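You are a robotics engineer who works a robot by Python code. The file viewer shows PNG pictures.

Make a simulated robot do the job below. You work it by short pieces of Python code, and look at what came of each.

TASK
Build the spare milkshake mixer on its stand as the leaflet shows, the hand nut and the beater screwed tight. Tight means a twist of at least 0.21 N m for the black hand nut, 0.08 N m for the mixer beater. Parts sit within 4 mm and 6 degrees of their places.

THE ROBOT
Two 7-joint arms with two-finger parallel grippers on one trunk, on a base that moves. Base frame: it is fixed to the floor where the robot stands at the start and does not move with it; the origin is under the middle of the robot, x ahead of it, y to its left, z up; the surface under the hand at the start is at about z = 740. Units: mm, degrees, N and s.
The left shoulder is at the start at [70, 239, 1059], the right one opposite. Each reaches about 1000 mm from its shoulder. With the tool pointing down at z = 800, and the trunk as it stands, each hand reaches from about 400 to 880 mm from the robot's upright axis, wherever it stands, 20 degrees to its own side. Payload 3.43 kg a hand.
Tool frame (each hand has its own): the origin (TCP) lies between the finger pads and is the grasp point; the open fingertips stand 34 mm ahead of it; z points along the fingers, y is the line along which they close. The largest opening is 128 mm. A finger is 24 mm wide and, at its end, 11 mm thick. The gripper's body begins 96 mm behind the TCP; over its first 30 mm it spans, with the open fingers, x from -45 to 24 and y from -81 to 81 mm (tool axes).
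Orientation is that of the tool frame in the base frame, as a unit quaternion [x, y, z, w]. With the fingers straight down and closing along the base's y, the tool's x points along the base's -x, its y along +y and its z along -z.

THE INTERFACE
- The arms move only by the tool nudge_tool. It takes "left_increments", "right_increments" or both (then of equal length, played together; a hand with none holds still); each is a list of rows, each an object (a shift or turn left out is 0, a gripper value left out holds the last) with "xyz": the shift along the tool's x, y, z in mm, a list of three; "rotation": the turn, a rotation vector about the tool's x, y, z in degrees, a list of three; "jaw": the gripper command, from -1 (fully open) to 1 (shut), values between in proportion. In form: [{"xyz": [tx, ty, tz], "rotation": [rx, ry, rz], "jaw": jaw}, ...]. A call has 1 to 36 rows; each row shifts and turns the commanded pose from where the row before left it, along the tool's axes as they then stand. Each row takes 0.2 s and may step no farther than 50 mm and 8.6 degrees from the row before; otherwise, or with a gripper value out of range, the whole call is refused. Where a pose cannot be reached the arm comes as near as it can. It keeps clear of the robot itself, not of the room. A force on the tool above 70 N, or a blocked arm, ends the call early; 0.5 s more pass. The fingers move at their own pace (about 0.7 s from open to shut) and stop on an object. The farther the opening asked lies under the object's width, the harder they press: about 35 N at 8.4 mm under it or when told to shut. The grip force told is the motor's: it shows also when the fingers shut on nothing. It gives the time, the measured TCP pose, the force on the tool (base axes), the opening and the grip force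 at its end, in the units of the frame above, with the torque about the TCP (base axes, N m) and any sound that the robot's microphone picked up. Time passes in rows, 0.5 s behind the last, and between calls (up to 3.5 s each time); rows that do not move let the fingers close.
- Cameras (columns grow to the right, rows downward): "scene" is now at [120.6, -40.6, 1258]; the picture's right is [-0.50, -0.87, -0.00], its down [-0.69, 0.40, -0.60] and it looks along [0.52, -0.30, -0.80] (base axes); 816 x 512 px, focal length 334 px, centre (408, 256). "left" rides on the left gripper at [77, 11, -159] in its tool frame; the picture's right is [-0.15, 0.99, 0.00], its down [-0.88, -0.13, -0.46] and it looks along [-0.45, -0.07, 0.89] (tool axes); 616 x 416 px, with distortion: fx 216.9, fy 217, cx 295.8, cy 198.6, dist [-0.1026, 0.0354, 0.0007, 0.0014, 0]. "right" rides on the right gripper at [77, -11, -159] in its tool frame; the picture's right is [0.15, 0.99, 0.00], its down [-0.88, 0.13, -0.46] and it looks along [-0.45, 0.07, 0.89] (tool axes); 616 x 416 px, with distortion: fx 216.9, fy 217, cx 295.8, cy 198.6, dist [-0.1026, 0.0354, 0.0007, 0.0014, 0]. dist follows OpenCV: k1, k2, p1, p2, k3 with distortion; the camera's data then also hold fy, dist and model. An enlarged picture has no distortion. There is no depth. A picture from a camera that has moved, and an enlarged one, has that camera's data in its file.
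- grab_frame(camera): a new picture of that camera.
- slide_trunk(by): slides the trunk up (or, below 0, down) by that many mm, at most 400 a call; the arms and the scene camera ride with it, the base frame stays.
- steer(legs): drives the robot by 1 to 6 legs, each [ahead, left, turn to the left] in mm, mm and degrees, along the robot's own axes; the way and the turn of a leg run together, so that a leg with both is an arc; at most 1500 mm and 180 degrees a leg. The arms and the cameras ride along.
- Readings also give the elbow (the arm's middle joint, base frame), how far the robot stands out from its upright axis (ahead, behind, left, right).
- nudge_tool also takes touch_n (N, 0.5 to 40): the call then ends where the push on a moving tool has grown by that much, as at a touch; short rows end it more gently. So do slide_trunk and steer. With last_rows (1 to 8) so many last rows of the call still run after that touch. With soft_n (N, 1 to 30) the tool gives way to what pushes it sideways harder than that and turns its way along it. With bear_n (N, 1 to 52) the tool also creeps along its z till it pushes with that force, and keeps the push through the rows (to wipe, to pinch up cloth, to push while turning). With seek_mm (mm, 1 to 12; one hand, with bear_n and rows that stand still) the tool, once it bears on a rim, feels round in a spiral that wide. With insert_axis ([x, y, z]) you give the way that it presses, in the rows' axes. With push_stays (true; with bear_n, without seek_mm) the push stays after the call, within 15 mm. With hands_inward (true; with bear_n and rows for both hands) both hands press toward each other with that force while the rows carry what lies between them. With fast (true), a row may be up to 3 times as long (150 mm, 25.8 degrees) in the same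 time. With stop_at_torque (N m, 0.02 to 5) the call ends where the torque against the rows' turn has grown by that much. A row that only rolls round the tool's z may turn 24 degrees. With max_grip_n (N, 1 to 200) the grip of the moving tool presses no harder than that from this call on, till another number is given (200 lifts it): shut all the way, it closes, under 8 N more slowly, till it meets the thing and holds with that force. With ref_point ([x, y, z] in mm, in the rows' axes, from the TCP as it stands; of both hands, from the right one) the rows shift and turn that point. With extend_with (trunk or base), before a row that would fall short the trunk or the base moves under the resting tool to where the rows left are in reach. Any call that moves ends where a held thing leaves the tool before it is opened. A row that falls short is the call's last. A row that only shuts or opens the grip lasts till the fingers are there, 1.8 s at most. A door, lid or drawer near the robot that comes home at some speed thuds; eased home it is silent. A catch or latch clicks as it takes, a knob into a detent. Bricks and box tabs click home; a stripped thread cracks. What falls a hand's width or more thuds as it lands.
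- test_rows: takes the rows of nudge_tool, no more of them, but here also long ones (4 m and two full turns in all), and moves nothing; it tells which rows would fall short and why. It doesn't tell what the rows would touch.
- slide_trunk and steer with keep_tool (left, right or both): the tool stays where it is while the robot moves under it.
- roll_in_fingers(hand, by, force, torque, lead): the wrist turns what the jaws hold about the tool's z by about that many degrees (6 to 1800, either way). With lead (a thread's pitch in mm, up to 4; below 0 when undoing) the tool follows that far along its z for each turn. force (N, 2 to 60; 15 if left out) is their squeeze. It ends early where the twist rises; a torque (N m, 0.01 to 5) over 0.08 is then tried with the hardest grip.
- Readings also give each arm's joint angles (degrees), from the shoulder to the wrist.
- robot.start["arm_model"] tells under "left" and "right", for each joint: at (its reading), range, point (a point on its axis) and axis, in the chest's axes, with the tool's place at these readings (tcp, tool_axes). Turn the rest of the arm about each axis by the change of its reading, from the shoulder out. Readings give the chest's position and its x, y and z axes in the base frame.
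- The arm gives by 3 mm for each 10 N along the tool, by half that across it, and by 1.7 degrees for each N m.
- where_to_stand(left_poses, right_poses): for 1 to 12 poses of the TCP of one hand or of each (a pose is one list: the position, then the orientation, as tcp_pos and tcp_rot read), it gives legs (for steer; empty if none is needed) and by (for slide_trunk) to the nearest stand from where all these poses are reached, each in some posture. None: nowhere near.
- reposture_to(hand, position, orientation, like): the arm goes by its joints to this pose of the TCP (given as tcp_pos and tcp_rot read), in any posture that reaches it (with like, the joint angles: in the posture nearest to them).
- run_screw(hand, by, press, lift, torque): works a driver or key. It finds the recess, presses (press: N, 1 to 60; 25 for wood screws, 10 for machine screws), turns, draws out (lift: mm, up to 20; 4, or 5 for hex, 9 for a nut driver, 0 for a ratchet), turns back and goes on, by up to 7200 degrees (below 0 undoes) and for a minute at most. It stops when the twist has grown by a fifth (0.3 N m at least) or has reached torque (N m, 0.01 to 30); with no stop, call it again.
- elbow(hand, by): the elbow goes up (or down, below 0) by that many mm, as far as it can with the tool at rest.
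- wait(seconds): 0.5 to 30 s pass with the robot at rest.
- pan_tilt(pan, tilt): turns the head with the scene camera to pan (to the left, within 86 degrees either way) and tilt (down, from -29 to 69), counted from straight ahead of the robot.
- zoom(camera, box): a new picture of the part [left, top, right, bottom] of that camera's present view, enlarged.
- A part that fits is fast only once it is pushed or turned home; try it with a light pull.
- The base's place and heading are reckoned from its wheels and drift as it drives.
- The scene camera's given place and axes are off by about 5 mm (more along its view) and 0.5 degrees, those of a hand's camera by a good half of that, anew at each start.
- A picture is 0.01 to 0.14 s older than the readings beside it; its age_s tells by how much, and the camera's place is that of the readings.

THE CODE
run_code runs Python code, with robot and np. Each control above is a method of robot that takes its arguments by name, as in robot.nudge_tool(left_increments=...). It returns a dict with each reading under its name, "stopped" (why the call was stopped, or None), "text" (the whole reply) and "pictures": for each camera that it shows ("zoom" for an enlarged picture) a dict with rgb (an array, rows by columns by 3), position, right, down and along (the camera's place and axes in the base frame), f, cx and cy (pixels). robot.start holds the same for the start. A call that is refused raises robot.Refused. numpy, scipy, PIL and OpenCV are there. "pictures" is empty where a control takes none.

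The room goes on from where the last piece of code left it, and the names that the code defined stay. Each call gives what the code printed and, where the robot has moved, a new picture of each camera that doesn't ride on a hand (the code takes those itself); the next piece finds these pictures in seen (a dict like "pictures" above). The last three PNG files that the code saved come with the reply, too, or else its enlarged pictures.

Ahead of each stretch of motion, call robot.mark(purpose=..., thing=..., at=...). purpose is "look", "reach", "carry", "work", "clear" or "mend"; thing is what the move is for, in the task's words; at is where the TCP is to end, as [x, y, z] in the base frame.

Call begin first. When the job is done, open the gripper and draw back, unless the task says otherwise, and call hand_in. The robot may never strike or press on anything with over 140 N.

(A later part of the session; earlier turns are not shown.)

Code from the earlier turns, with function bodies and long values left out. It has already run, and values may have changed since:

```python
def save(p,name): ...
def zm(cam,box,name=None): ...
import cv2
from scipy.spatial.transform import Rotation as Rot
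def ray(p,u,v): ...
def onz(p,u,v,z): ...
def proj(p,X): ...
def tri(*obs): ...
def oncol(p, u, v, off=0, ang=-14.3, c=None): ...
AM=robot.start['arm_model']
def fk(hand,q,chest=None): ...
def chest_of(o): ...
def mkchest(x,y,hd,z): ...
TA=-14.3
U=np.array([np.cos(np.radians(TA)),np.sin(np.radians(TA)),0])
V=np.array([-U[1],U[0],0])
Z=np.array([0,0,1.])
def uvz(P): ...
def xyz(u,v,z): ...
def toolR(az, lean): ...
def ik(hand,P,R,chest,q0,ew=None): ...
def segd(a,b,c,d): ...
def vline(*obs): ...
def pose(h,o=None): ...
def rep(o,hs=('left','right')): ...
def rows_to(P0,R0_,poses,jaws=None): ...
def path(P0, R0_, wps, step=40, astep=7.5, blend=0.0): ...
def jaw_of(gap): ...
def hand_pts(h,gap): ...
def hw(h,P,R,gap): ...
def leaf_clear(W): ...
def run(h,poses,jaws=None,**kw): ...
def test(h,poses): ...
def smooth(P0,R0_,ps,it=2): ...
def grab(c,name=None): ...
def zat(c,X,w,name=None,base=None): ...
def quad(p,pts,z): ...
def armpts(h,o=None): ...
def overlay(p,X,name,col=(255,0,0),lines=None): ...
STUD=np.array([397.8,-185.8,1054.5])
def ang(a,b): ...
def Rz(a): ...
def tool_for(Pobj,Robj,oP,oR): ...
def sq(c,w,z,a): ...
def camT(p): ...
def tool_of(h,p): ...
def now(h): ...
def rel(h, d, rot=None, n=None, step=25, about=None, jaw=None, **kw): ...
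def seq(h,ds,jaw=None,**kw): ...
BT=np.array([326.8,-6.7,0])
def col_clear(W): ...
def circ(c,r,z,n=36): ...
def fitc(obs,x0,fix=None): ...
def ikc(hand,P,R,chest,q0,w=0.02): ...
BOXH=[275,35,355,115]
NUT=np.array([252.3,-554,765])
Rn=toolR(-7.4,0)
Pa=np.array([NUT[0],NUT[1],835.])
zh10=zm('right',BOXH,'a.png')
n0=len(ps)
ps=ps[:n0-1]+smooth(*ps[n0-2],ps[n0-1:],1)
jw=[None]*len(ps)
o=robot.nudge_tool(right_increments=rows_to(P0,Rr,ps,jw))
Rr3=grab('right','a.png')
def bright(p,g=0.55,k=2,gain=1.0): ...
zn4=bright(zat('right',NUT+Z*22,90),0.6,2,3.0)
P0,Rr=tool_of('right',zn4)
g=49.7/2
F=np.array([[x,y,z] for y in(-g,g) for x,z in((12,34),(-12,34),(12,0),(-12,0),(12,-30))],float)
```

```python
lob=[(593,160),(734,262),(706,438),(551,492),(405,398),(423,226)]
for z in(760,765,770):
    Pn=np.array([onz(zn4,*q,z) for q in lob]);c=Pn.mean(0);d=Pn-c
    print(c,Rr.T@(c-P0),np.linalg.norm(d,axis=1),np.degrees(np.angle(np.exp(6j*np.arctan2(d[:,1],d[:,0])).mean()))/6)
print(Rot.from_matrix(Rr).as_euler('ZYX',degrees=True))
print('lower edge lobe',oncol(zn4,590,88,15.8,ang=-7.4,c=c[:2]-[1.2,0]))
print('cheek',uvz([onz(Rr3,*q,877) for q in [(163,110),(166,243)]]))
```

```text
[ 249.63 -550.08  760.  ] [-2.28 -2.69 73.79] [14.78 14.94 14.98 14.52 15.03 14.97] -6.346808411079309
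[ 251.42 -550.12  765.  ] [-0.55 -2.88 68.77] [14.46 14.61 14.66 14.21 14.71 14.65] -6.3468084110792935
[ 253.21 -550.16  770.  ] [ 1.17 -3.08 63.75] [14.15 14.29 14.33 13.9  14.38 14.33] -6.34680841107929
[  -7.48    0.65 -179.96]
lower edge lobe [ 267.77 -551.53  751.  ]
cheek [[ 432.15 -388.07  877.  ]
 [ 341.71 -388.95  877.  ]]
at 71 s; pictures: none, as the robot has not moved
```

```python
NUT=np.array([251.42,-550.12,765])+Rr@np.array([0.8,2.1,0]);Rn=toolR(-6.6,0)
Pa=np.array([NUT[0],NUT[1],783.5])
robot.mark(purpose='reach',thing='black hand nut',at=[float(x) for x in Pa])
P0,Rr=now('right')
ps=path(P0,Rr,[(Pa+5*Z,Rn)],step=16)+[(Pa,Rn)]
o=robot.nudge_tool(right_increments=rows_to(P0,Rr,ps,[jaw_of(44)]*len(ps)));rep(o,('right',))
BOXN=[255,150,335,215]
zn5=bright(zm('right',BOXN),0.6,2,3.0);save(zn5,'a.png')
P0,Rr=tool_of('right',zn5);print(P0,Pa,Rot.from_matrix(Rr).as_euler('ZYX',degrees=True))
overlay(zn5,[P0+Rr@np.array([-0.75+14.6*np.cos(a),-1.85+14.6*np.sin(a),P0[2]-765]) for a in np.radians(np.arange(0,360,60))],'a.png')
```

```text
t 72.8 stopped None base [-167.4, 156.8, -14.7] chest z 1242.2
right uvz [ 382.5  -473.08  785.2 ] F(uvz) [-1.09  0.24 -1.1 ] T [0.0, -0.02, 0.01] gap 43.6 grip 0.0
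   q [80.3, 61.7, -111.9, 73.3, -85.3, 59.3, 2.4] elbow uvz [  86. -492. 1192.]
  >> ["right joints allow a turn about the tool's z of: [170.0, -170.0]"]
[ 252.94 -552.48  783.84] [ 251.94 -552.31  783.5 ] [  -6.33   -0.14 -179.75]
at 73 s; pictures: scene, a.png
```

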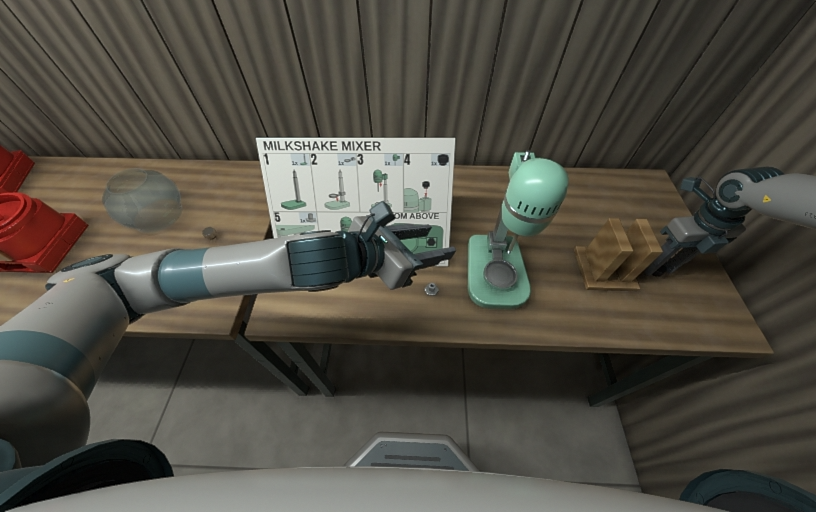

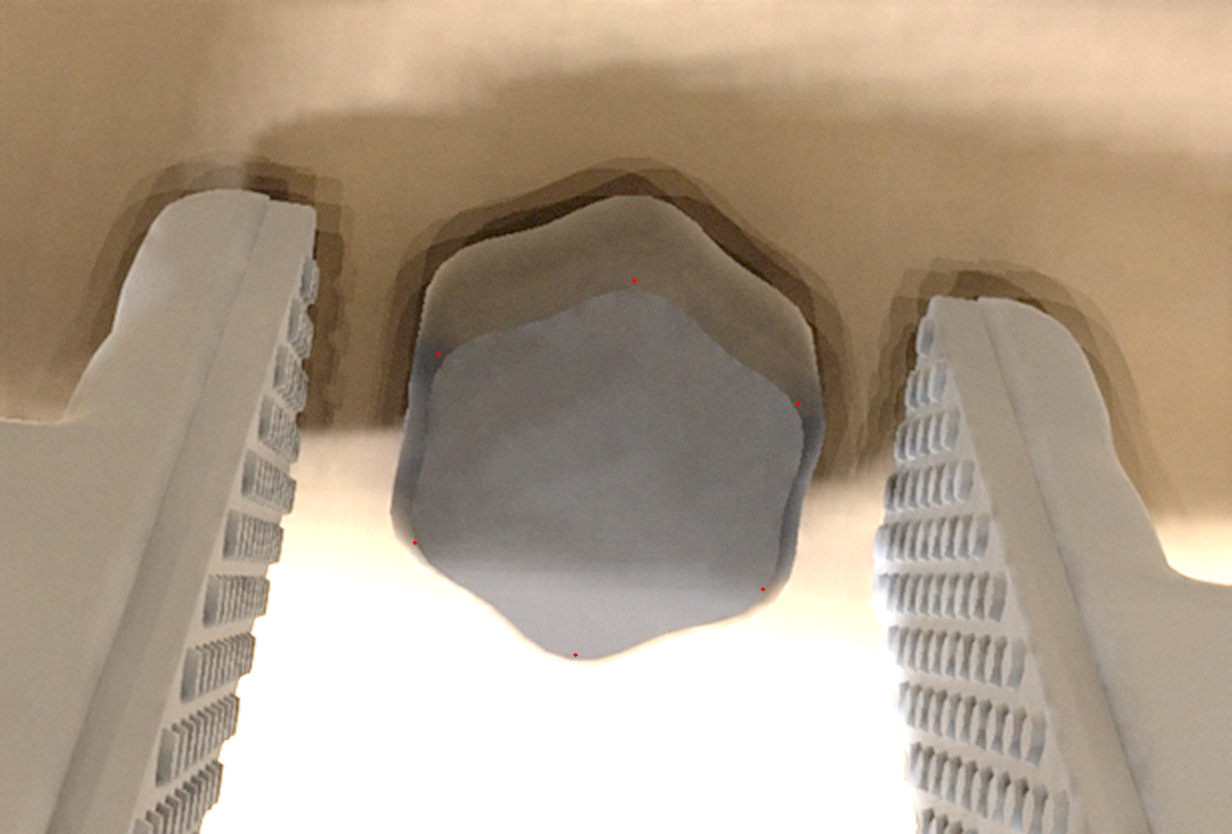

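```python
o=robot.nudge_tool(right_increments=[{'jaw':1}]);rep(o,('right',))
zn6=bright(zm('right',BOXN),0.6,2,3.0)
P0,Rr=now('right');zgrip=P0[2]
ST3=np.array([396.3,-186.7,1054.5]);Rs=toolR(-14.3,0)
Pa=np.array([*ST3[:2],1054.5+43.5+52])
ps=[(P0+10*Z,Rr)]+path(P0+10*Z,Rr,[(P0+190*Z,Rr),(xyz(415,-380,1090),toolR(-10,0)),(xyz(431,-220,1150),Rs),(Pa-25*V,Rs)],step=42)+[(Pa-7*V,Rs),(Pa,Rs)]
ps=smooth(P0,Rr,ps,1)
robot.mark(purpose='carry',thing='black hand nut',at=[float(x) for x in Pa])
o=robot.nudge_tool(right_increments=rows_to(P0,Rr,ps));rep(o,('right',))
zn7=zm('right',[255,135,335,215]);save(bright(zn7,0.8,2,1.5),'a.png')
zs=zat('scene',STUD+Z*30,90,'b.png')
```

```text
t 73.4 stopped None base [-167.4, 156.8, -14.7] chest z 1242.2
right uvz [ 382.24 -473.25  785.3 ] F(uvz) [0.1  0.44 0.3 ] T [-0.01, 0.02, 0.03] gap 29.3 grip 34.7
   q [80.3, 61.7, -111.9, 73.2, -85.2, 59.4, 2.3] elbow uvz [  86. -493. 1194.]
  >> ["right joints allow a turn about the tool's z of: [170.0, -170.0]"]
t 78.4 stopped None base [-167.4, 156.8, -14.7] chest z 1241.0
right uvz [ 429.99  -82.04 1149.7 ] F(uvz) [-0.58  0.26 -0.1 ] T [-0.01, 0.02, 0.01] gap 29.3 grip 35.0
   q [111.9, 33.8, -101.2, 92.8, -72.2, 90.5, 56.6] elbow uvz [ 212. -346. 1372.]
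  >> ["right joints allow a turn about the tool's z of: [120.0, -230.0]"]
at 78 s; pictures: scene, a.png, b.png
```

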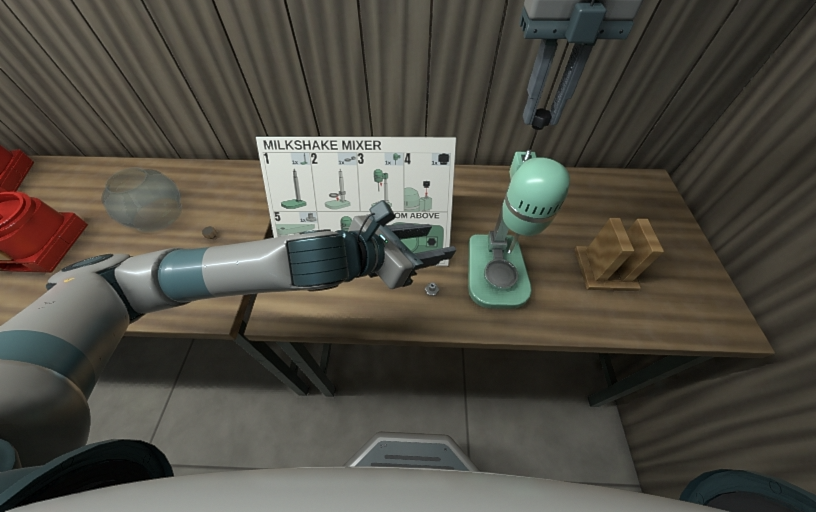

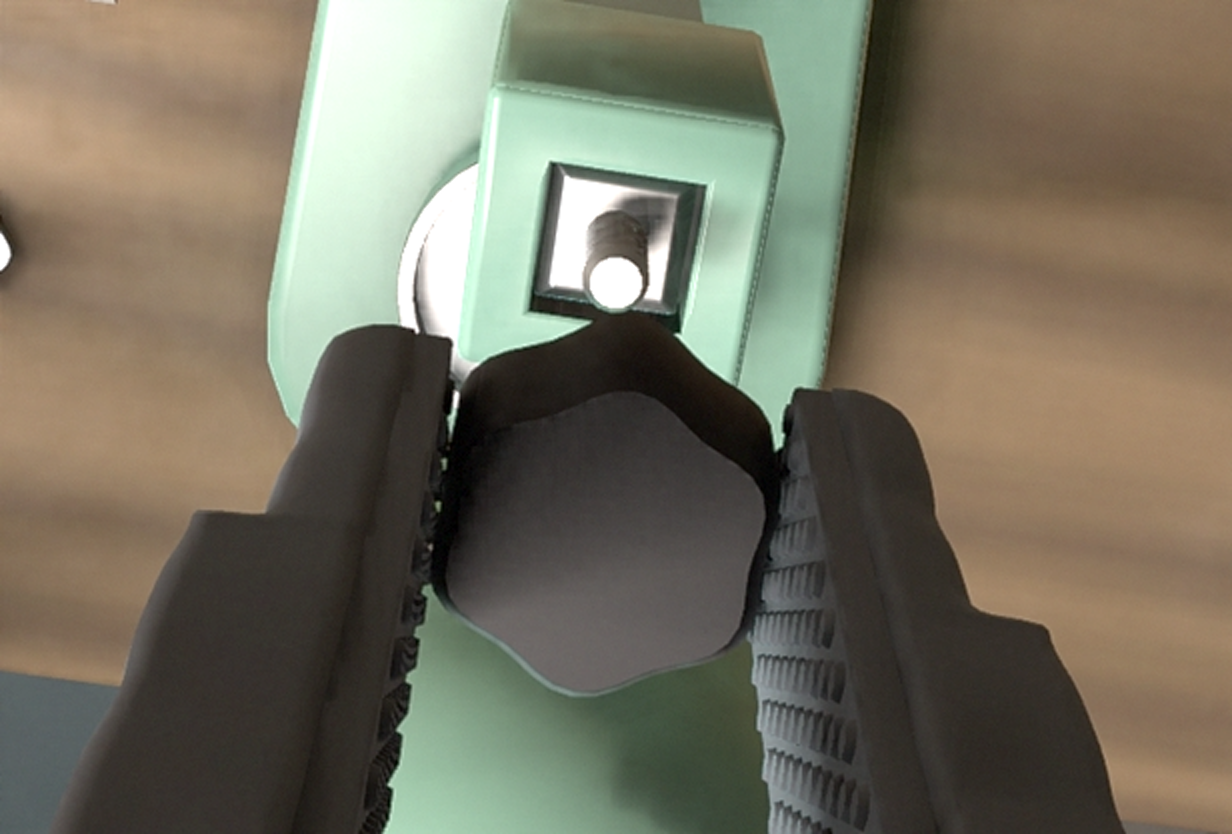

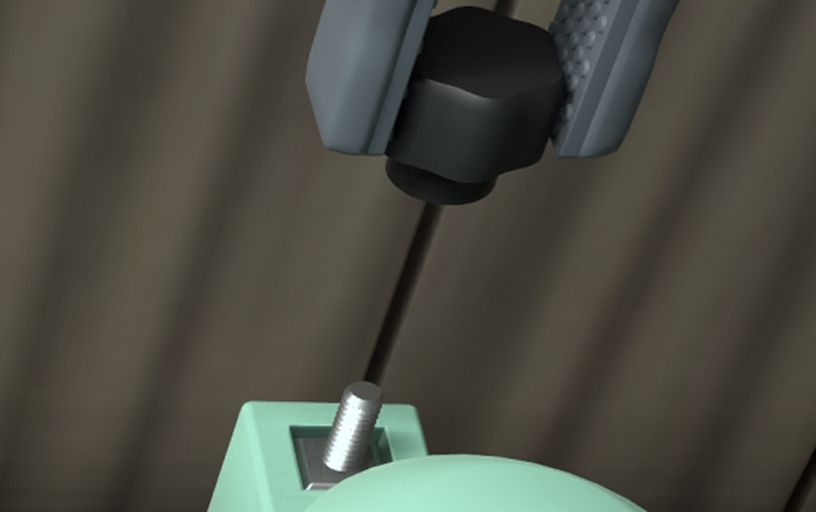

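```python
zb7=bright(zn7,0.8,2,1.5)
P0,Rr=tool_of('right',zb7)
st=onz(zb7,616,283,1054.5)
Pn=np.array([onz(zb7,*q,P0[2]-18.8) for q in [(625,392),(762,497),(735,645),(585,692),(447,592),(472,437)]]);c=Pn.mean(0)
nutP=Rr.T@(c-P0)
print('stud',st,'nut',c,nutP,np.linalg.norm(Pn-c,axis=1),Rot.from_matrix(Rr).as_euler('ZYX',degrees=True),P0)
print('hole',quad(zb7,[(552,162),(706,186),(679,332),(529,310)],1037.3))
print('scene stud',onz(zs,364,391,1054.5),'nut top',onz(zs,487,52,c[2]),'neck',onz(zs,440,174,P0[2]-43.8))
```

```text
stud [ 394.36 -184.6  1054.5 ] nut [ 394.48 -183.48 1130.07] [-1.04 -1.95 18.79] [14.25 14.36 15.19 14.61 14.63 15.14] [-14.28  -0.05 179.67] [ 395.02 -185.51 1148.87]
hole (array([ 393.39, -184.59, 1037.3 ]), array([19.12, 18.99, 19.18, 19.06]), np.float64(-15.045037892305125))
scene stud [ 396.85 -186.11 1054.5 ] nut top [ 392.3  -183.07 1130.07] neck [ 393.64 -183.39 1105.07]
at 78 s; pictures: none, as the robot has not moved
```

```python
P0,Rr=now('right')
axis=P0+Rr@np.array([-0.3,0,43.8])          # nut's mouth, from the tool's true axis
tgt=P0+Rr@np.array([0,0,18.8])+np.array([-0.1,-1.0,0]); tgt[2]=1054.5+43.8+3
print(P0,tgt)
n=18;ps=[]
for k in range(1,n+1):
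    s=k/n;ps.append((np.r_[P0[:2]+(tgt-P0)[:2]*min(1,3*s),P0[2]+(tgt[2]-P0[2])*np.sin(s*np.pi/2)],toolR(-14.3+150*s,0)))
test('right',ps)
robot.mark(purpose='carry',thing='black hand nut',at=[float(x) for x in tgt])
o=robot.nudge_tool(right_increments=rows_to(P0,Rr,ps));rep(o,('right',))
P0,Rr=now('right');print(P0,Rot.from_matrix(Rr).as_euler('ZYX',degrees=True))
zs=zat('scene',STUD+Z*8,60,'b.png')
zn8=zm('right',[255,135,335,215],'a.png')
```

```text
[ 395.02 -185.51 1148.87] [ 394.91 -186.62 1101.3 ]
every row is in reach
t 82.6 stopped None base [-167.4, 156.8, -14.7] chest z 1241.5
right uvz [ 430.77  -83.08 1101.4 ] F(uvz) [0.26 0.58 0.  ] T [-0.05, -0.03, 0.01] gap 29.3 grip 35.6
   q [101.2, 35.5, -91.8, 95.1, -80.6, 93.6, -91.2] elbow uvz [ 224. -356. 1311.]
  >> ["right joints allow a turn about the tool's z of: [270.0, -80.0]"]
[ 396.78 -187.55 1101.9 ] [135.63  -0.1  179.75]
at 83 s; pictures: scene, b.png, a.png
```

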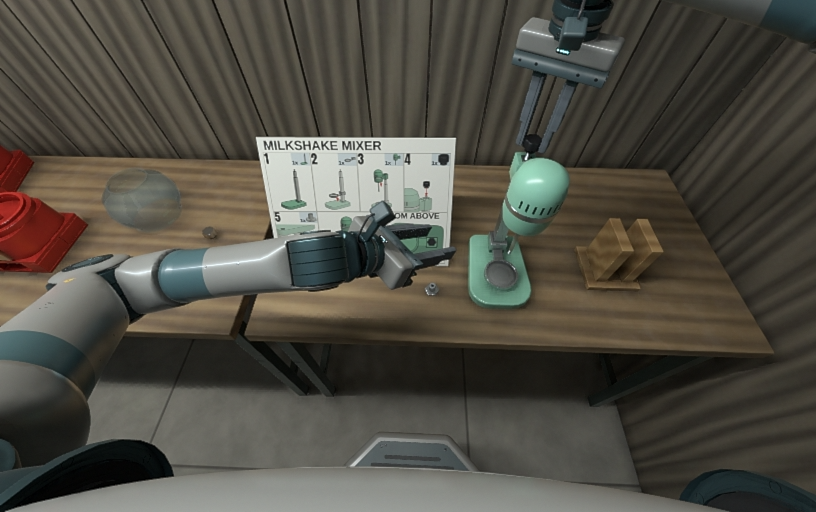

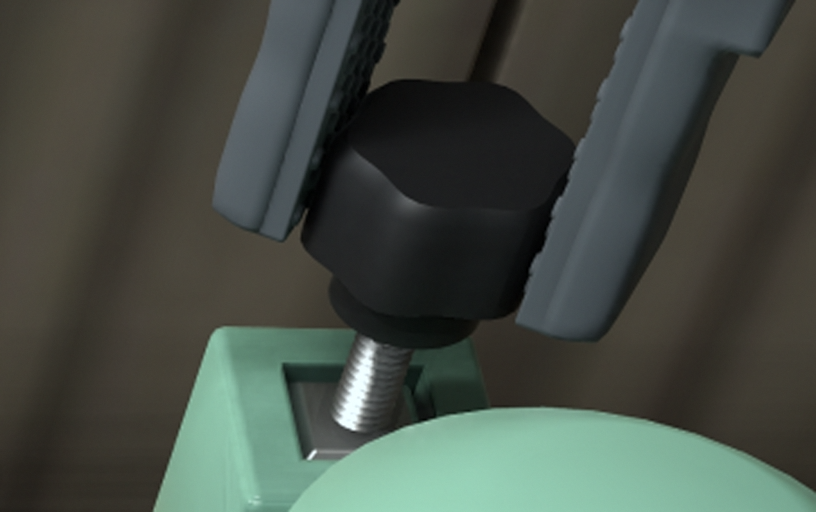

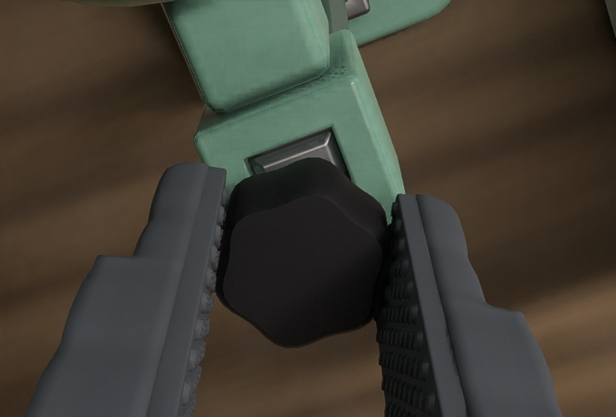

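```python
P0,Rr=tool_of('right',zn8)
a,b=onz(zn8,248,158,1037.3),onz(zn8,331,127,1037.3);print(a,b,np.linalg.norm(a-b),'hole centre',(a+b)/2+9.8*U,'nut',P0+Rr@nutP, 'mouth',P0+Rr@(nutP+[0,0,25]))
stb=onz(zs,362,414,1036.5);print('stud base',stb)
X=circ(stb,4,1036.5,12)+circ(stb,4,1054.5,12)+circ(stb,10,P0[2]-43.8,24)+circ(stb,14.6,P0[2]-18.8,24)
overlay(zs,X,'a.png')
```

```text
[ 384.81 -195.48 1037.3 ] [ 389.59 -177.59 1037.3 ] 18.515080210979125 hole centre [ 396.7  -188.95 1037.3 ] nut [ 396.2  -189.59 1083.1 ] mouth [ 396.25 -189.48 1058.1 ]
stud base [ 398.21 -187.71 1036.5 ]
at 83 s; pictures: a.png
```

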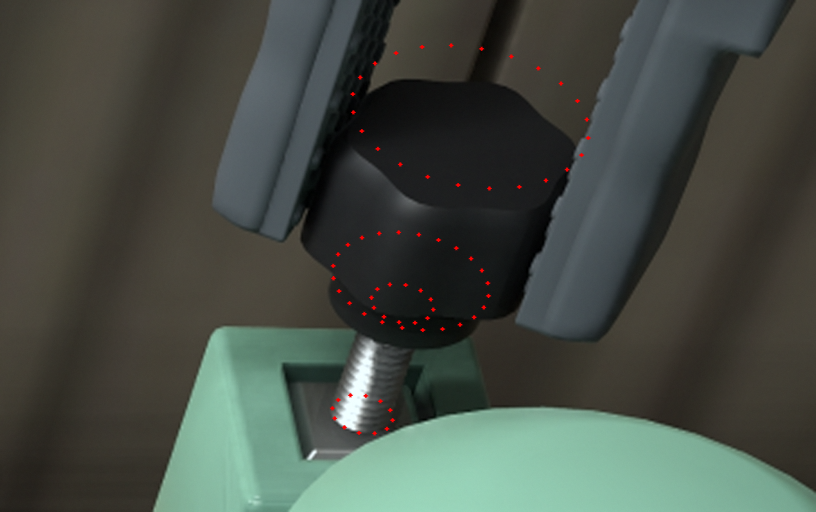

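```python
robot.mark(purpose='work',thing='black hand nut',at=[397.,-187.,1096.])
P0,Rr=now('right')
d=Rr.T@np.array([0.5,0.8,0])
o=robot.nudge_tool(right_increments=[{'xyz':[float(x) for x in d]}]+[{}]*7,bear_n=5);rep(o,('right',))
P0,Rr=now('right');print(P0,Rot.from_matrix(Rr).as_euler('ZYX',degrees=True))
zs=zm('scene',[500,125,560,163],'b.png')
zn9=zm('right',[255,135,335,215],'a.png')
```

```text
t 84.4 stopped None base [-167.4, 156.8, -14.7] chest z 1241.7
right uvz [ 430.45  -83.05 1089.5 ] F(uvz) [ 0.17 -0.27  4.7 ] T [-0.09, 0.11, -0.03] gap 28.7 grip 34.8
   q [100.1, 35.5, -92.1, 95.4, -81.6, 92.8, -90.9] elbow uvz [ 227. -354. 1305.]
  >> ["right joints allow a turn about the tool's z of: [280.0, -80.0]"]
[ 395.93 -186.02 1088.71] [135.66  -0.06 179.88]
at 84 s; pictures: scene, b.png, a.png
```

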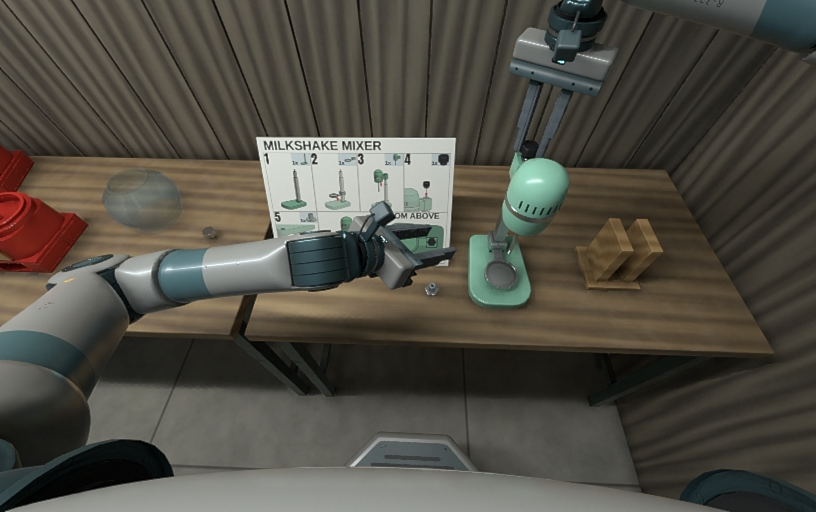

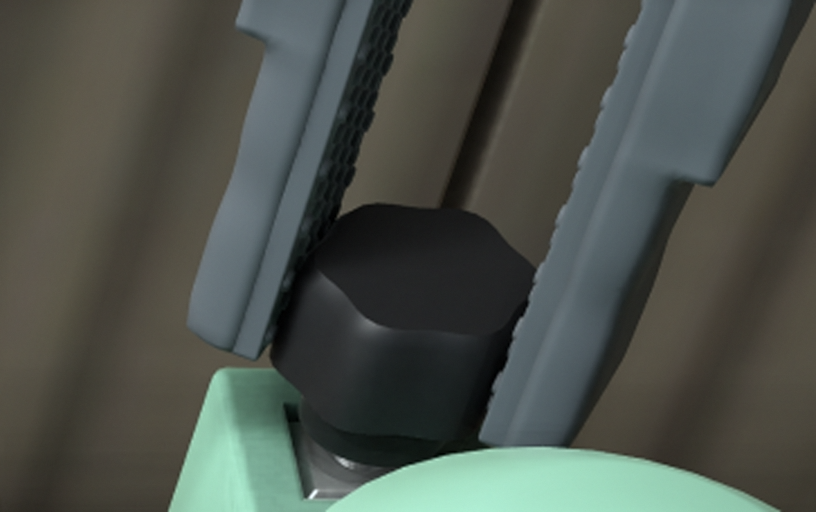

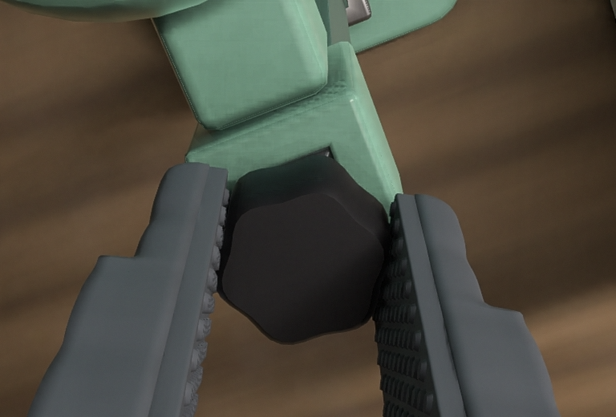

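```python
o=robot.nudge_tool(right_increments=[{'rotation':[0,0,20]}]*13,bear_n=4,stop_at_torque=0.25);rep(o,('right',))
P0,Rr=now('right');print(P0,Rot.from_matrix(Rr).as_euler('ZYX',degrees=True))
zs=zm('scene',[500,125,560,163],'b.png')
zn9=zm('right',[255,135,335,215],'a.png')
```

```text
t 88.1 stopped None base [-167.4, 156.8, -14.7] chest z 1241.5
right uvz [ 430.86  -82.23 1088.6 ] F(uvz) [-0.39 -0.51  3.4 ] T [0.03, -0.01, 0.04] gap 28.7 grip 35.4
   q [106.1, 34.9, -101.3, 95.4, -77.4, 86.8, 168.2] elbow uvz [ 219. -352. 1337.]
  >> ["right joints allow a turn about the tool's z of: [0.0, -340.0]"]
[ 396.2  -185.48 1088.01] [-124.36    0.04 -179.93]
at 88 s; pictures: scene, b.png, a.png
```

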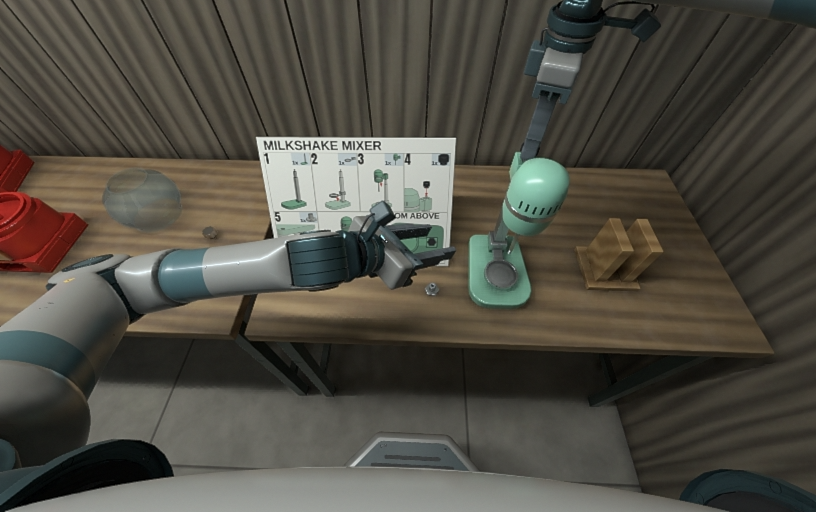

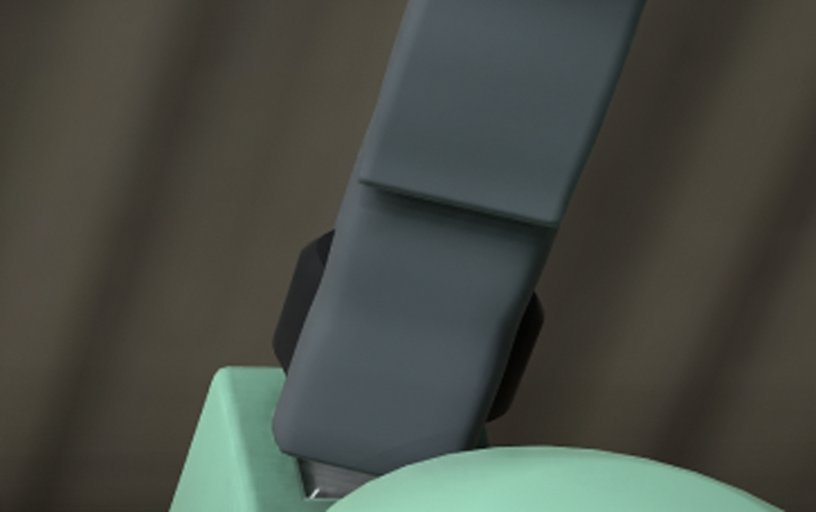

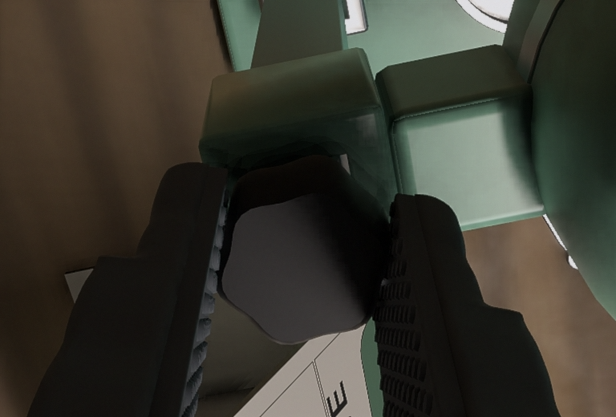

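```python
robot.mark(purpose='work',thing='black hand nut',at=[396.,-186.,1081.])
o=robot.roll_in_fingers(hand='right',by=1800,force=15,torque=0.3,lead=1.25);rep(o,('right',))
P0,Rr=now('right');print(P0,Rot.from_matrix(Rr).as_euler('ZYX',degrees=True))
zs=zm('scene',[500,125,560,163],'b.png')
zn9=zm('right',[255,135,335,215],'a.png')
```

```text
t 157.5 stopped None base [-167.4, 156.8, -14.7] chest z 1242.3
right uvz [ 430.54  -81.79 1084.6 ] F(uvz) [-0.05  1.02  0.  ] T [0.03, -0.01, 0.03] gap 45.1 grip 0.0
   q [86.5, 34.1, -72.1, 95.8, -91.5, 105.8, 150.3] elbow uvz [ 234. -350. 1230.]
  >> ['fingers rolled: 1060.0', 'strokes: 7']
[ 396.19 -183.58 1085.01] [-104.41    0.19 -179.91]
at 158 s; pictures: scene, b.png, a.png
```

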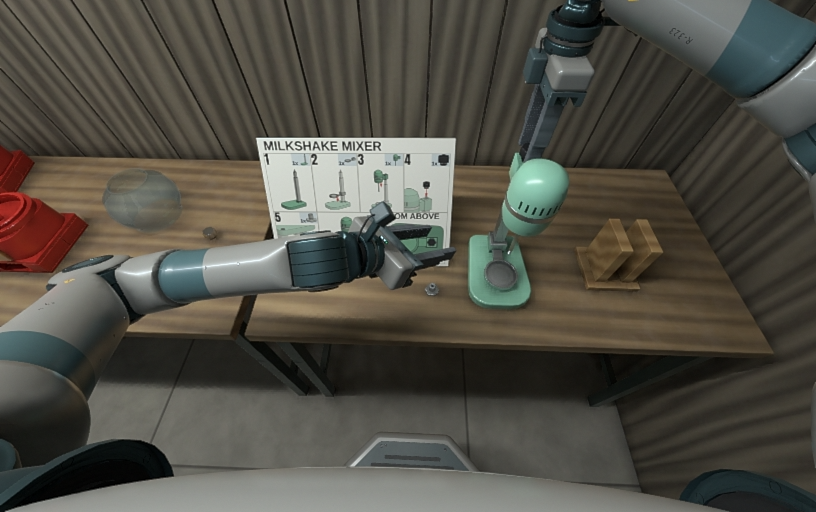

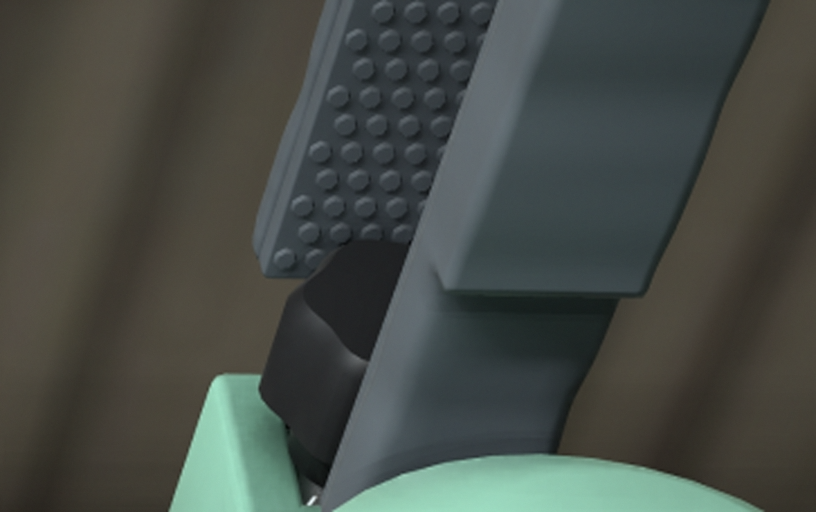

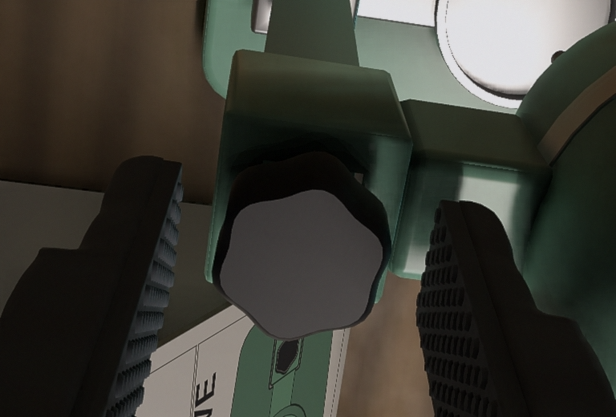

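```python
print(o['text'][-300:])
o=robot.roll_in_fingers(hand='right',by=1440,force=15,torque=0.3,lead=1.25);rep(o,('right',))
P0,Rr=now('right');print(P0,Rot.from_matrix(Rr).as_euler('ZYX',degrees=True))
zs=zm('scene',[500,125,560,163],'b.png')
zn9=zm('right',[255,135,335,215],'a.png')
```

```text
n, up): [-722.0, 218.0]
robot x, y, heading: [-167.4, 156.8, -14.7]
stands out: [698.0, 299.0, 543.0, 536.0]
chest position: [-161.7, 158.2, 1242.3]
chest axes: [[0.9655, -0.2602, -0.004], [0.2602, 0.9656, 0.0001], [0.0039, -0.0012, 1.0]]
head pan, tilt: [2.9, 55.1]
fingers rolled: 1060.0
strokes: 7
t 195.4 stopped the twist at the wrist rose to the torque asked for base [-167.4, 156.8, -14.7] chest z 1242.3
right uvz [ 430.14  -83.03 1084.9 ] F(uvz) [ 0.05  0.22 -0.4 ] T [0.0, -0.01, 0.01] gap 45.4 grip 0.0
   q [86.1, 33.9, -71.5, 95.1, -91.4, 106.4, -9.8] elbow uvz [ 237. -344. 1227.]
  >> ['fingers rolled: 181.0', 'strokes: 5', 'stopped: the twist at the wrist rose to the torque asked for']
[ 395.93 -188.21 1083.97] [  55.19    0.02 -179.31]
at 195 s; pictures: scene, b.png, a.png
```

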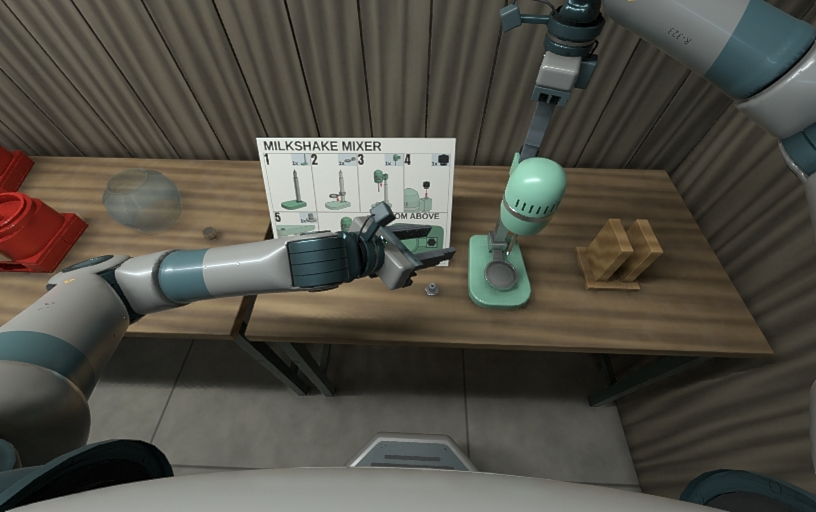

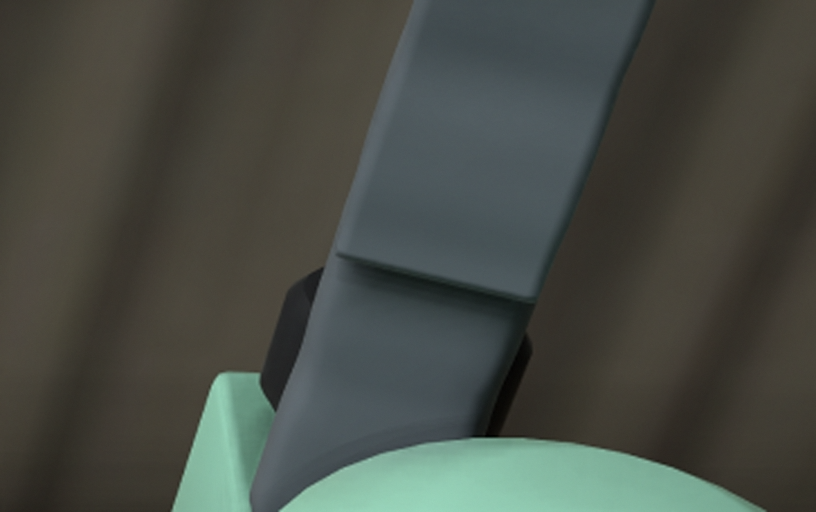

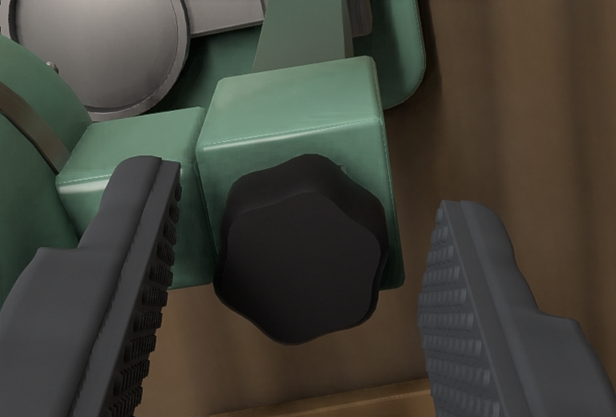

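```python
SP=xyz(341,-82,872)
zt1=zat('left',SP,50,'a.png')
zt2=zat('scene',SP,50,'b.png')
zt3=zat('left',BT+Z*750,50,'c.png')
ch=chest_of(o)
def orbit_pose(az,lean,G,gp): R=toolR(TA+az,lean);return G-R@gp,R
gp=np.array([-10.5,0,31.5])
for hand,q0,azs in(('left',o['left_joint angles'],range(-50,101,15)),('left',o['left_joint angles'],range(-50,-126,-15)),('right',[60,40,-70,120,-120,60,50],range(50,-91,-15)),('right',[60,40,-70,120,-120,60,50],range(50,126,15))):
    q=q0;print(hand)
    for az in azs:
        P,R=orbit_pose(az,58,SP-Z*8,gp);q,e,pts,m=ikc(hand,P,R,ch,q)
        W=hw(hand,P,R,30)
        print(az,q.round(),round(e,1),'m',round(m),uvz(pts[3]).round(),'col',round(col_clear(W)),'leaf',round(leaf_clear(W)))
```

```text
left
-50 [  29.    7.  -57.  113. -164.   65.   19.] 15.4 m 0 [ 96. 379. 875.] col 49 leaf 128
-35 [ 105.  -23. -145.  113. -164.   68.  148.] 12.6 m 0 [ 252.  164. 1318.] col 52 leaf 128
-20 [  94.  -17. -133.  110. -156.   83.  136.] 0.0 m 6 [ 274.  197. 1245.] col 56 leaf 128
-5 [  85.  -19. -124.  102. -149.   97.  133.] 0.0 m 4 [ 266.  185. 1193.] col 63 leaf 131
10 [  80.  -22. -119.   92. -144.  106.  133.] 0.0 m 1 [ 248.  159. 1159.] col 61 leaf 134
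25 [  71.  -23. -110.   81. -148.  115.  130.] 14.2 m 0 [ 229.  153. 1108.] col 55 leaf 138
40 [  73.  -23. -109.   76. -139.  115.  138.] 52.0 m 0 [ 233.  153. 1120.] col 51 leaf 144
55 [  76.  -23. -108.   72. -128.  115.  148.] 83.8 m 0 [ 239.  153. 1137.] col 49 leaf 145
70 [  78.  -23. -108.   67. -115.  115.  158.] 108.5 m 0 [ 243.  153. 1152.] col 49 leaf 139
85 [  79.  -23. -108.   61. -103.  115.  168.] 125.7 m 0 [ 245.  153. 1162.] col 49 leaf 135
100 [  79.  -23. -107.   52.  -95.  115.  172.] 137.2 m 0 [ 245.  153. 1163.] col 43 leaf 132
left
-50 [  29.    7.  -57.  113. -164.   65.   19.] 15.4 m 0 [ 96. 379. 875.] col 49 leaf 128
-65 [  34.   12.  -59.  110. -148.   57.    7.] 0.0 m 16 [127. 413. 900.] col 49 leaf 114
-80 [  41.   15.  -61.  103. -123.   51.  -14.] 0.0 m 38 [162. 433. 933.] col 50 leaf 82
-95 [  44.   13.  -59.   93. -101.   57.  -39.] 0.0 m 36 [183. 419. 951.] col 45 leaf 53
-110 [ 48.   9. -58.  80. -87.  68. -60.] 0.0 m 32 [206. 387. 972.] col 37 leaf 29
-125 [ 54.   3. -59.  64. -78.  81. -77.] 0.0 m 26 [ 232.  341. 1005.] col 24 leaf 15
right
50 [  43.   67.  -74.  124. -139.   20.   21.] 0.0 m 20 [   0. -510. 1106.] col 49 leaf 146
35 [  21.   60.  -50.  132. -161.   40.   40.] 0.0 m 3 [ -35. -485. 1030.] col 52 leaf 142
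20 [  -2.   30.  -17.  137. -164.   65.   17.] 0.0 m 0 [-116. -332.  867.] col 56 leaf 136
5 [  -6.  -23.   18.  138. -164.   75.  -36.] 28.6 m 0 [-140.   33.  843.] col 63 leaf 133
-10 [ -11.  -23.   17.  137. -164.   63.  -29.] 81.0 m 0 [-175.   34.  846.] col 61 leaf 130
-25 [ -14.  -23.   17.  135. -164.   52.  -24.] 136.4 m 0 [-199.   34.  849.] col 55 leaf 128
-40 [ -16.  -23.   17.  132. -164.   43.  -18.] 194.0 m 0 [-214.   34.  852.] col 51 leaf 128
-55 [ -17.  -23.   18.  129. -164.   36.  -13.] 252.9 m 0 [-220.   34.  853.] col 49 leaf 125
-70 [ -17.  -23.   20.  126. -164.   30.   -7.] 312.5 m 0 [-219.   33.  853.] col 49 leaf 103
-85 [ -16.  -23.   24.  126. -164.   33.    1.] 372.2 m 0 [-209.   31.  850.] col 49 leaf 72
right
50 [  43.   67.  -74.  124. -139.   20.   21.] 0.0 m 20 [   0. -510. 1106.] col 49 leaf 146
65 [ 36.  64. -60. 115. -83.  29. -41.] 0.0 m 29 [  -1. -501. 1083.] col 49 leaf 141
80 [ 37.  59. -54. 105. -66.  47. -65.] 0.0 m 39 [  22. -483. 1062.] col 50 leaf 136
95 [ 42.  54. -55.  94. -60.  65. -78.] 0.0 m 50 [  61. -457. 1051.] col 45 leaf 133
110 [ 49.  47. -58.  83. -58.  81. -89.] 0.0 m 34 [ 108. -424. 1051.] col 37 leaf 131
125 [ 56.  41. -64.  73. -58.  94. -99.] 0.0 m 21 [ 156. -386. 1061.] col 24 leaf 128
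at 195 s; pictures: a.png, b.png, c.png
```

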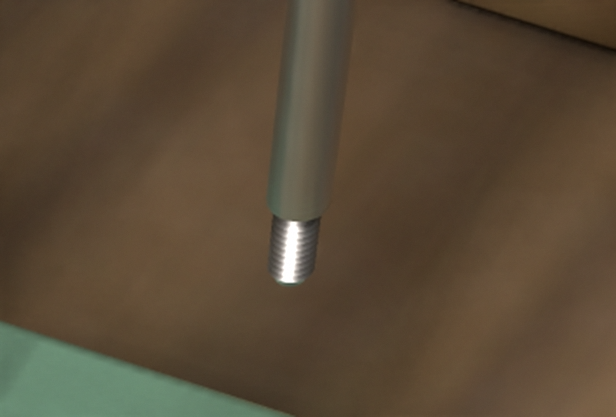

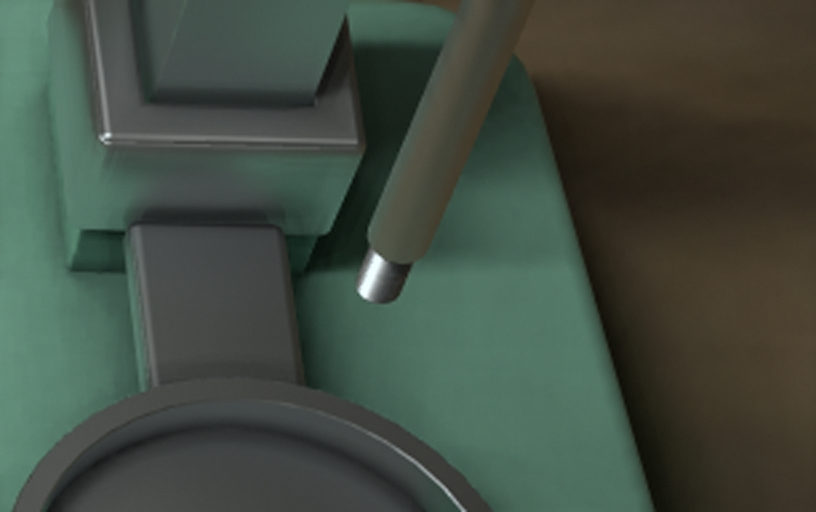

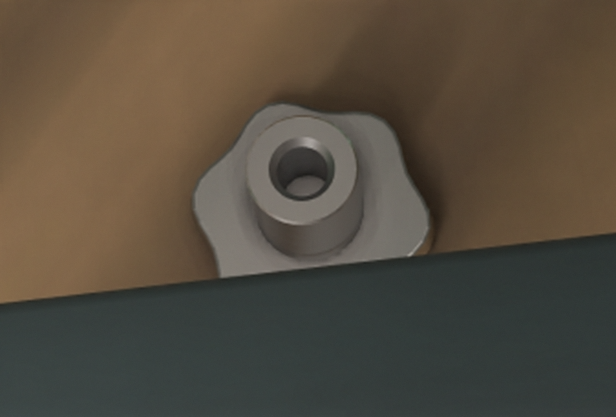

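```python
print('tip',uvz(tri((zt1,291,277),(zt2,377,293))[0]),tri((zt1,291,277),(zt2,377,293)),'shoulder',uvz(tri((zt1,297,203),(zt2,399,241))[0]))
# axes at zero pose
AX={}
for h in('left','right'):
    m=AM[h];R=np.eye(3);ax=[]
    for i in range(7):
        a=np.array(m['axis'][i]);a/=np.linalg.norm(a);ax.append(R@a);R=R@Rot.from_rotvec(a*np.radians(-m['at'][i])).as_matrix()
    AX[h]=np.round(ax);print(h,AX[h].tolist())
def rv(a,q): return Rot.from_rotvec(np.outer(q,a)).as_matrix()
Q3=np.arange(-147,148,3.)
def family(h,P,R,chest):
    # returns dict branch-> (len(Q3),7) joint angles (nan where none), elbows
    cp,cR=chest;ax=AX[h];s=1 if h=='left' else -1
    S=np.array([66.3,241 if s>0 else -238,0.5]);Rl=cR.T@R;W=cR.T@(P-236*R[:,2]-cp)-S
    e=np.array([34,0,-428.3]);f=np.array([-31.5,0,-336.6])
    qq=np.radians(np.linspace(2,144,285));d=np.linalg.norm(e+rv(ax[3],qq)@f,axis=1);i0=d.argmax()
    D=np.linalg.norm(W)
    if D>d[i0]-8 or D<d[-1]: return None
    q4=np.interp(-D,-d[i0:],qq[i0:]);R4=rv(ax[3],[q4])[0];q3=np.radians(Q3);R3=rv(ax[2],q3)
    w=R3@(e+R4@f)
    # rotate about x by t so that y matches
    r=np.hypot(w[:,1],w[:,2]);ph=np.arctan2(w[:,2],w[:,1]);c=W[1]/r;ok=abs(c)<=1;ac=np.arccos(np.clip(c,-1,1))
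    t=-ac-ph;t=(t+np.pi)%(2*np.pi)-np.pi;q2=t*ax[1][0];R2=rv(ax[1],q2);w2=np.einsum('nij,nj->ni',R2,w)
    t=np.arctan2(W[0],W[2])-np.arctan2(w2[:,0],w2[:,2]);q1=(t*ax[0][1]+np.pi*0.6)%(2*np.pi)-np.pi*0.6;R1=rv(ax[0],q1)
    R123=R1@R2@R3;Rw=np.transpose(R123@R4,(0,2,1))@Rl@np.diag([-1,1,-1.])
    eu=Rot.from_matrix(Rw).as_euler('ZYZ');out=[]
    for b in(0,1):
        a5,a6,a7=eu.T if b==0 else (eu[:,0]+np.pi,-eu[:,1],eu[:,2]+np.pi)
        wr=lambda x:(x+np.pi)%(2*np.pi)-np.pi
        q=np.degrees(np.stack([q1,q2,q3,q4+0*q1,wr(a5*ax[4][2]),a6*ax[5][1],wr(a7*ax[6][2])],1));q[~ok]=np.nan;out.append(q)
    return out,(S+R123@e)@cR.T+cp
import warnings;warnings.filterwarnings('ignore')
for h in('left','right'):
    P,R=pose(h);fam,E=family(h,P,R,ch);i=np.argmin(abs(Q3-o[h+'_joint angles'][2]));print(o[h+'_joint angles'],fam[0][i].round(),fam[1][i].round(),E[i],o[h+'_elbow'])
```

```text
tip [340.9  -79.88 863.43] (array([ 310.6 , -161.61,  863.43]), [0.08, 0.08]) shoulder [341.22 -80.   874.84]
left [[0.0, -1.0, 0.0], [1.0, 0.0, 0.0], [-0.0, 0.0, 1.0], [-0.0, -1.0, 0.0], [-0.0, 0.0, 1.0], [-0.0, -1.0, 0.0], [-0.0, 0.0, 1.0]]
right [[0.0, -1.0, 0.0], [-1.0, 0.0, -0.0], [0.0, -0.0, -1.0], [0.0, -1.0, 0.0], [0.0, -0.0, -1.0], [0.0, -1.0, 0.0], [0.0, -0.0, -1.0]]
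[47.5, 36.2, -74.8, 135.5, -162.1, 61.1, 46.5] [  48.   36.  -75.  135.   18.  -61. -134.] [  48.   36.  -75.  135. -162.   61.   46.] [ 291.06  519.79 1003.73] [289.9, 521.2, 1004.2]
[86.1, 33.9, -71.5, 95.1, -91.4, 106.4, -9.8] [  87.   34.  -72.   94.   89. -106.  169.] [ 87.  34. -72.  94. -91. 106. -11.] [ 144.65 -392.04 1228.7 ] [144.4, -392.2, 1227.3]
at 195 s; pictures: none, as the robot has not moved
```

```python
SP=np.array([310.6,-161.6,863.4])
AZ=np.arange(-120,121,7.5)
def scan(h,bu,bv,hd,zc,lean,mg=8):
    b=xyz(bu,bv,0);c=mkchest(b[0],b[1],TA+hd,zc);lo,hi=np.array(AM[h]['range']).T
    Q=np.full((2,len(AZ),len(Q3),7),np.nan);OK=np.zeros((2,len(AZ),len(Q3)),bool)
    for i,az in enumerate(AZ):
        P,R=orbit_pose(az,lean,SP-Z*8,gp);r=family(h,P,R,c)
        if r is None: continue
        fam,E=r;Eu=uvz(E);El=(E-c[0])@c[1]
        eok=((Eu[:,2]>850)|(Eu[:,0]<90))&(Eu[:,1]>-600)&((abs(El[:,1])>230)|(El[:,0]>260))&((Eu[:,0]<300+np.maximum(0,Eu[:,2]-800)*0.55)|(Eu[:,1]<-60))
        for k in(0,1):
            Q[k,i]=fam[k];OK[k,i]=(np.minimum(fam[k]-lo,hi-fam[k]).min(1)>mg)&eok
    best=(0,)
    for k in(0,1):
        L=np.zeros((len(AZ),len(Q3)));
        for i in range(1,len(AZ)):
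            J=np.nanmax(abs(Q[k,i][:,None]-Q[k,i-1][None]),axis=2)<20
            J&=OK[k,i][:,None]&OK[k,i-1][None]&(abs(Q3[:,None]-Q3[None])<=6)
            L[i]=np.where(J,L[i-1][None]+7.5,0).max(1)
        i,j=np.unravel_index(L.argmax(),L.shape)
        if L[i,j]>best[0]: best=(L[i,j],AZ[i]-L[i,j],AZ[i],k,Q3[j])
    return best
import time;t0=time.time()
for h,bvs in(('left',(110,0,-100)),('right',(110,200))):
  for bu in(-200,-300,-400):
    for bv in bvs:
      print(h,bu,bv,[(zc,)+tuple(int(x) for x in scan(h,bu,bv,0,zc,58)) for zc in(1000,1120,1240,1360)])
print(time.time()-t0)
```

```text
left -200 110 [(1000, 120, -120, 0, 1, -102), (1120, 75, -82, -7, 0, -114), (1240, 90, -82, 7, 0, -78), (1360, 90, -82, 7, 0, -108)]
left -200 0 [(1000, 75, -120, -45, 1, -102), (1120, 90, -82, 7, 0, -123), (1240, 97, -82, 15, 0, -126), (1360, 97, -75, 22, 0, -81)]
left -200 -100 [(1000, 60, -120, -60, 1, -84), (1120, 67, -120, -52, 1, -87), (1240, 112, -75, 37, 0, -132), (1360, 105, -67, 37, 0, -138)]
left -300 110 [(1000, 127, -120, 7, 1, -105), (1120, 82, -75, 7, 0, -108), (1240, 82, -75, 7, 0, -108), (1360, 75, -67, 7, 0, -102)]
left -300 0 [(1000, 150, -120, 30, 1, -117), (1120, 97, -67, 30, 0, -117), (1240, 97, -67, 30, 0, -120), (1360, 105, -67, 37, 0, -93)]
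left -300 -100 [(1000, 180, -120, 60, 1, -126), (1120, 120, -60, 60, 0, -126), (1240, 127, -67, 60, 0, -126), (1360, 120, -60, 60, 0, -117)]
left -400 110 [(1000, 105, -97, 7, 1, -108), (1120, 105, -97, 7, 1, -108), (1240, 67, -60, 7, 0, -99), (1360, 52, -52, 0, 0, -102)]
left -400 0 [(1000, 142, -105, 37, 1, -108), (1120, 97, -60, 37, 0, -105), (1240, 90, -60, 30, 0, -117), (1360, 75, -52, 22, 0, -120)]
left -400 -100 [(1000, 172, -112, 60, 1, -120), (1120, 112, -52, 60, 0, -120), (1240, 105, -52, 52, 0, -123), (1360, 97, -52, 45, 0, -123)]
right -200 110 [(1000, 67, 52, 120, 1, -123), (1120, 75, -112, -37, 0, -138), (1240, 97, 22, 120, 0, -66), (1360, 172, -120, 52, 0, -138)]
right -200 200 [(1000, 75, 45, 120, 1, -114), (1120, 82, 37, 120, 0, -45), (1240, 105, 15, 120, 0, -63), (1360, 165, -120, 45, 0, -138)]
right -300 110 [(1000, 105, 15, 120, 1, -129), (1120, 150, -97, 52, 0, -138), (1240, 157, -105, 52, 0, -123), (1360, 142, -97, 45, 0, -138)]
right -300 200 [(1000, 112, 7, 120, 1, -135), (1120, 142, -105, 37, 0, -138), (1240, 150, -112, 37, 0, -138), (1360, 142, -105, 37, 0, -138)]
right -400 110 [(1000, 187, -82, 105, 1, -123), (1120, 135, -90, 45, 0, -132), (1240, 127, -82, 45, 0, -120), (1360, 112, -75, 37, 0, -138)]
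right -400 200 [(1000, 187, -90, 97, 1, -120), (1120, 135, -97, 37, 0, -135), (1240, 127, -90, 37, 0, -117), (1360, 112, -82, 30, 0, -138)]
8.982767105102539
at 195 s; pictures: none, as the robot has not moved
```

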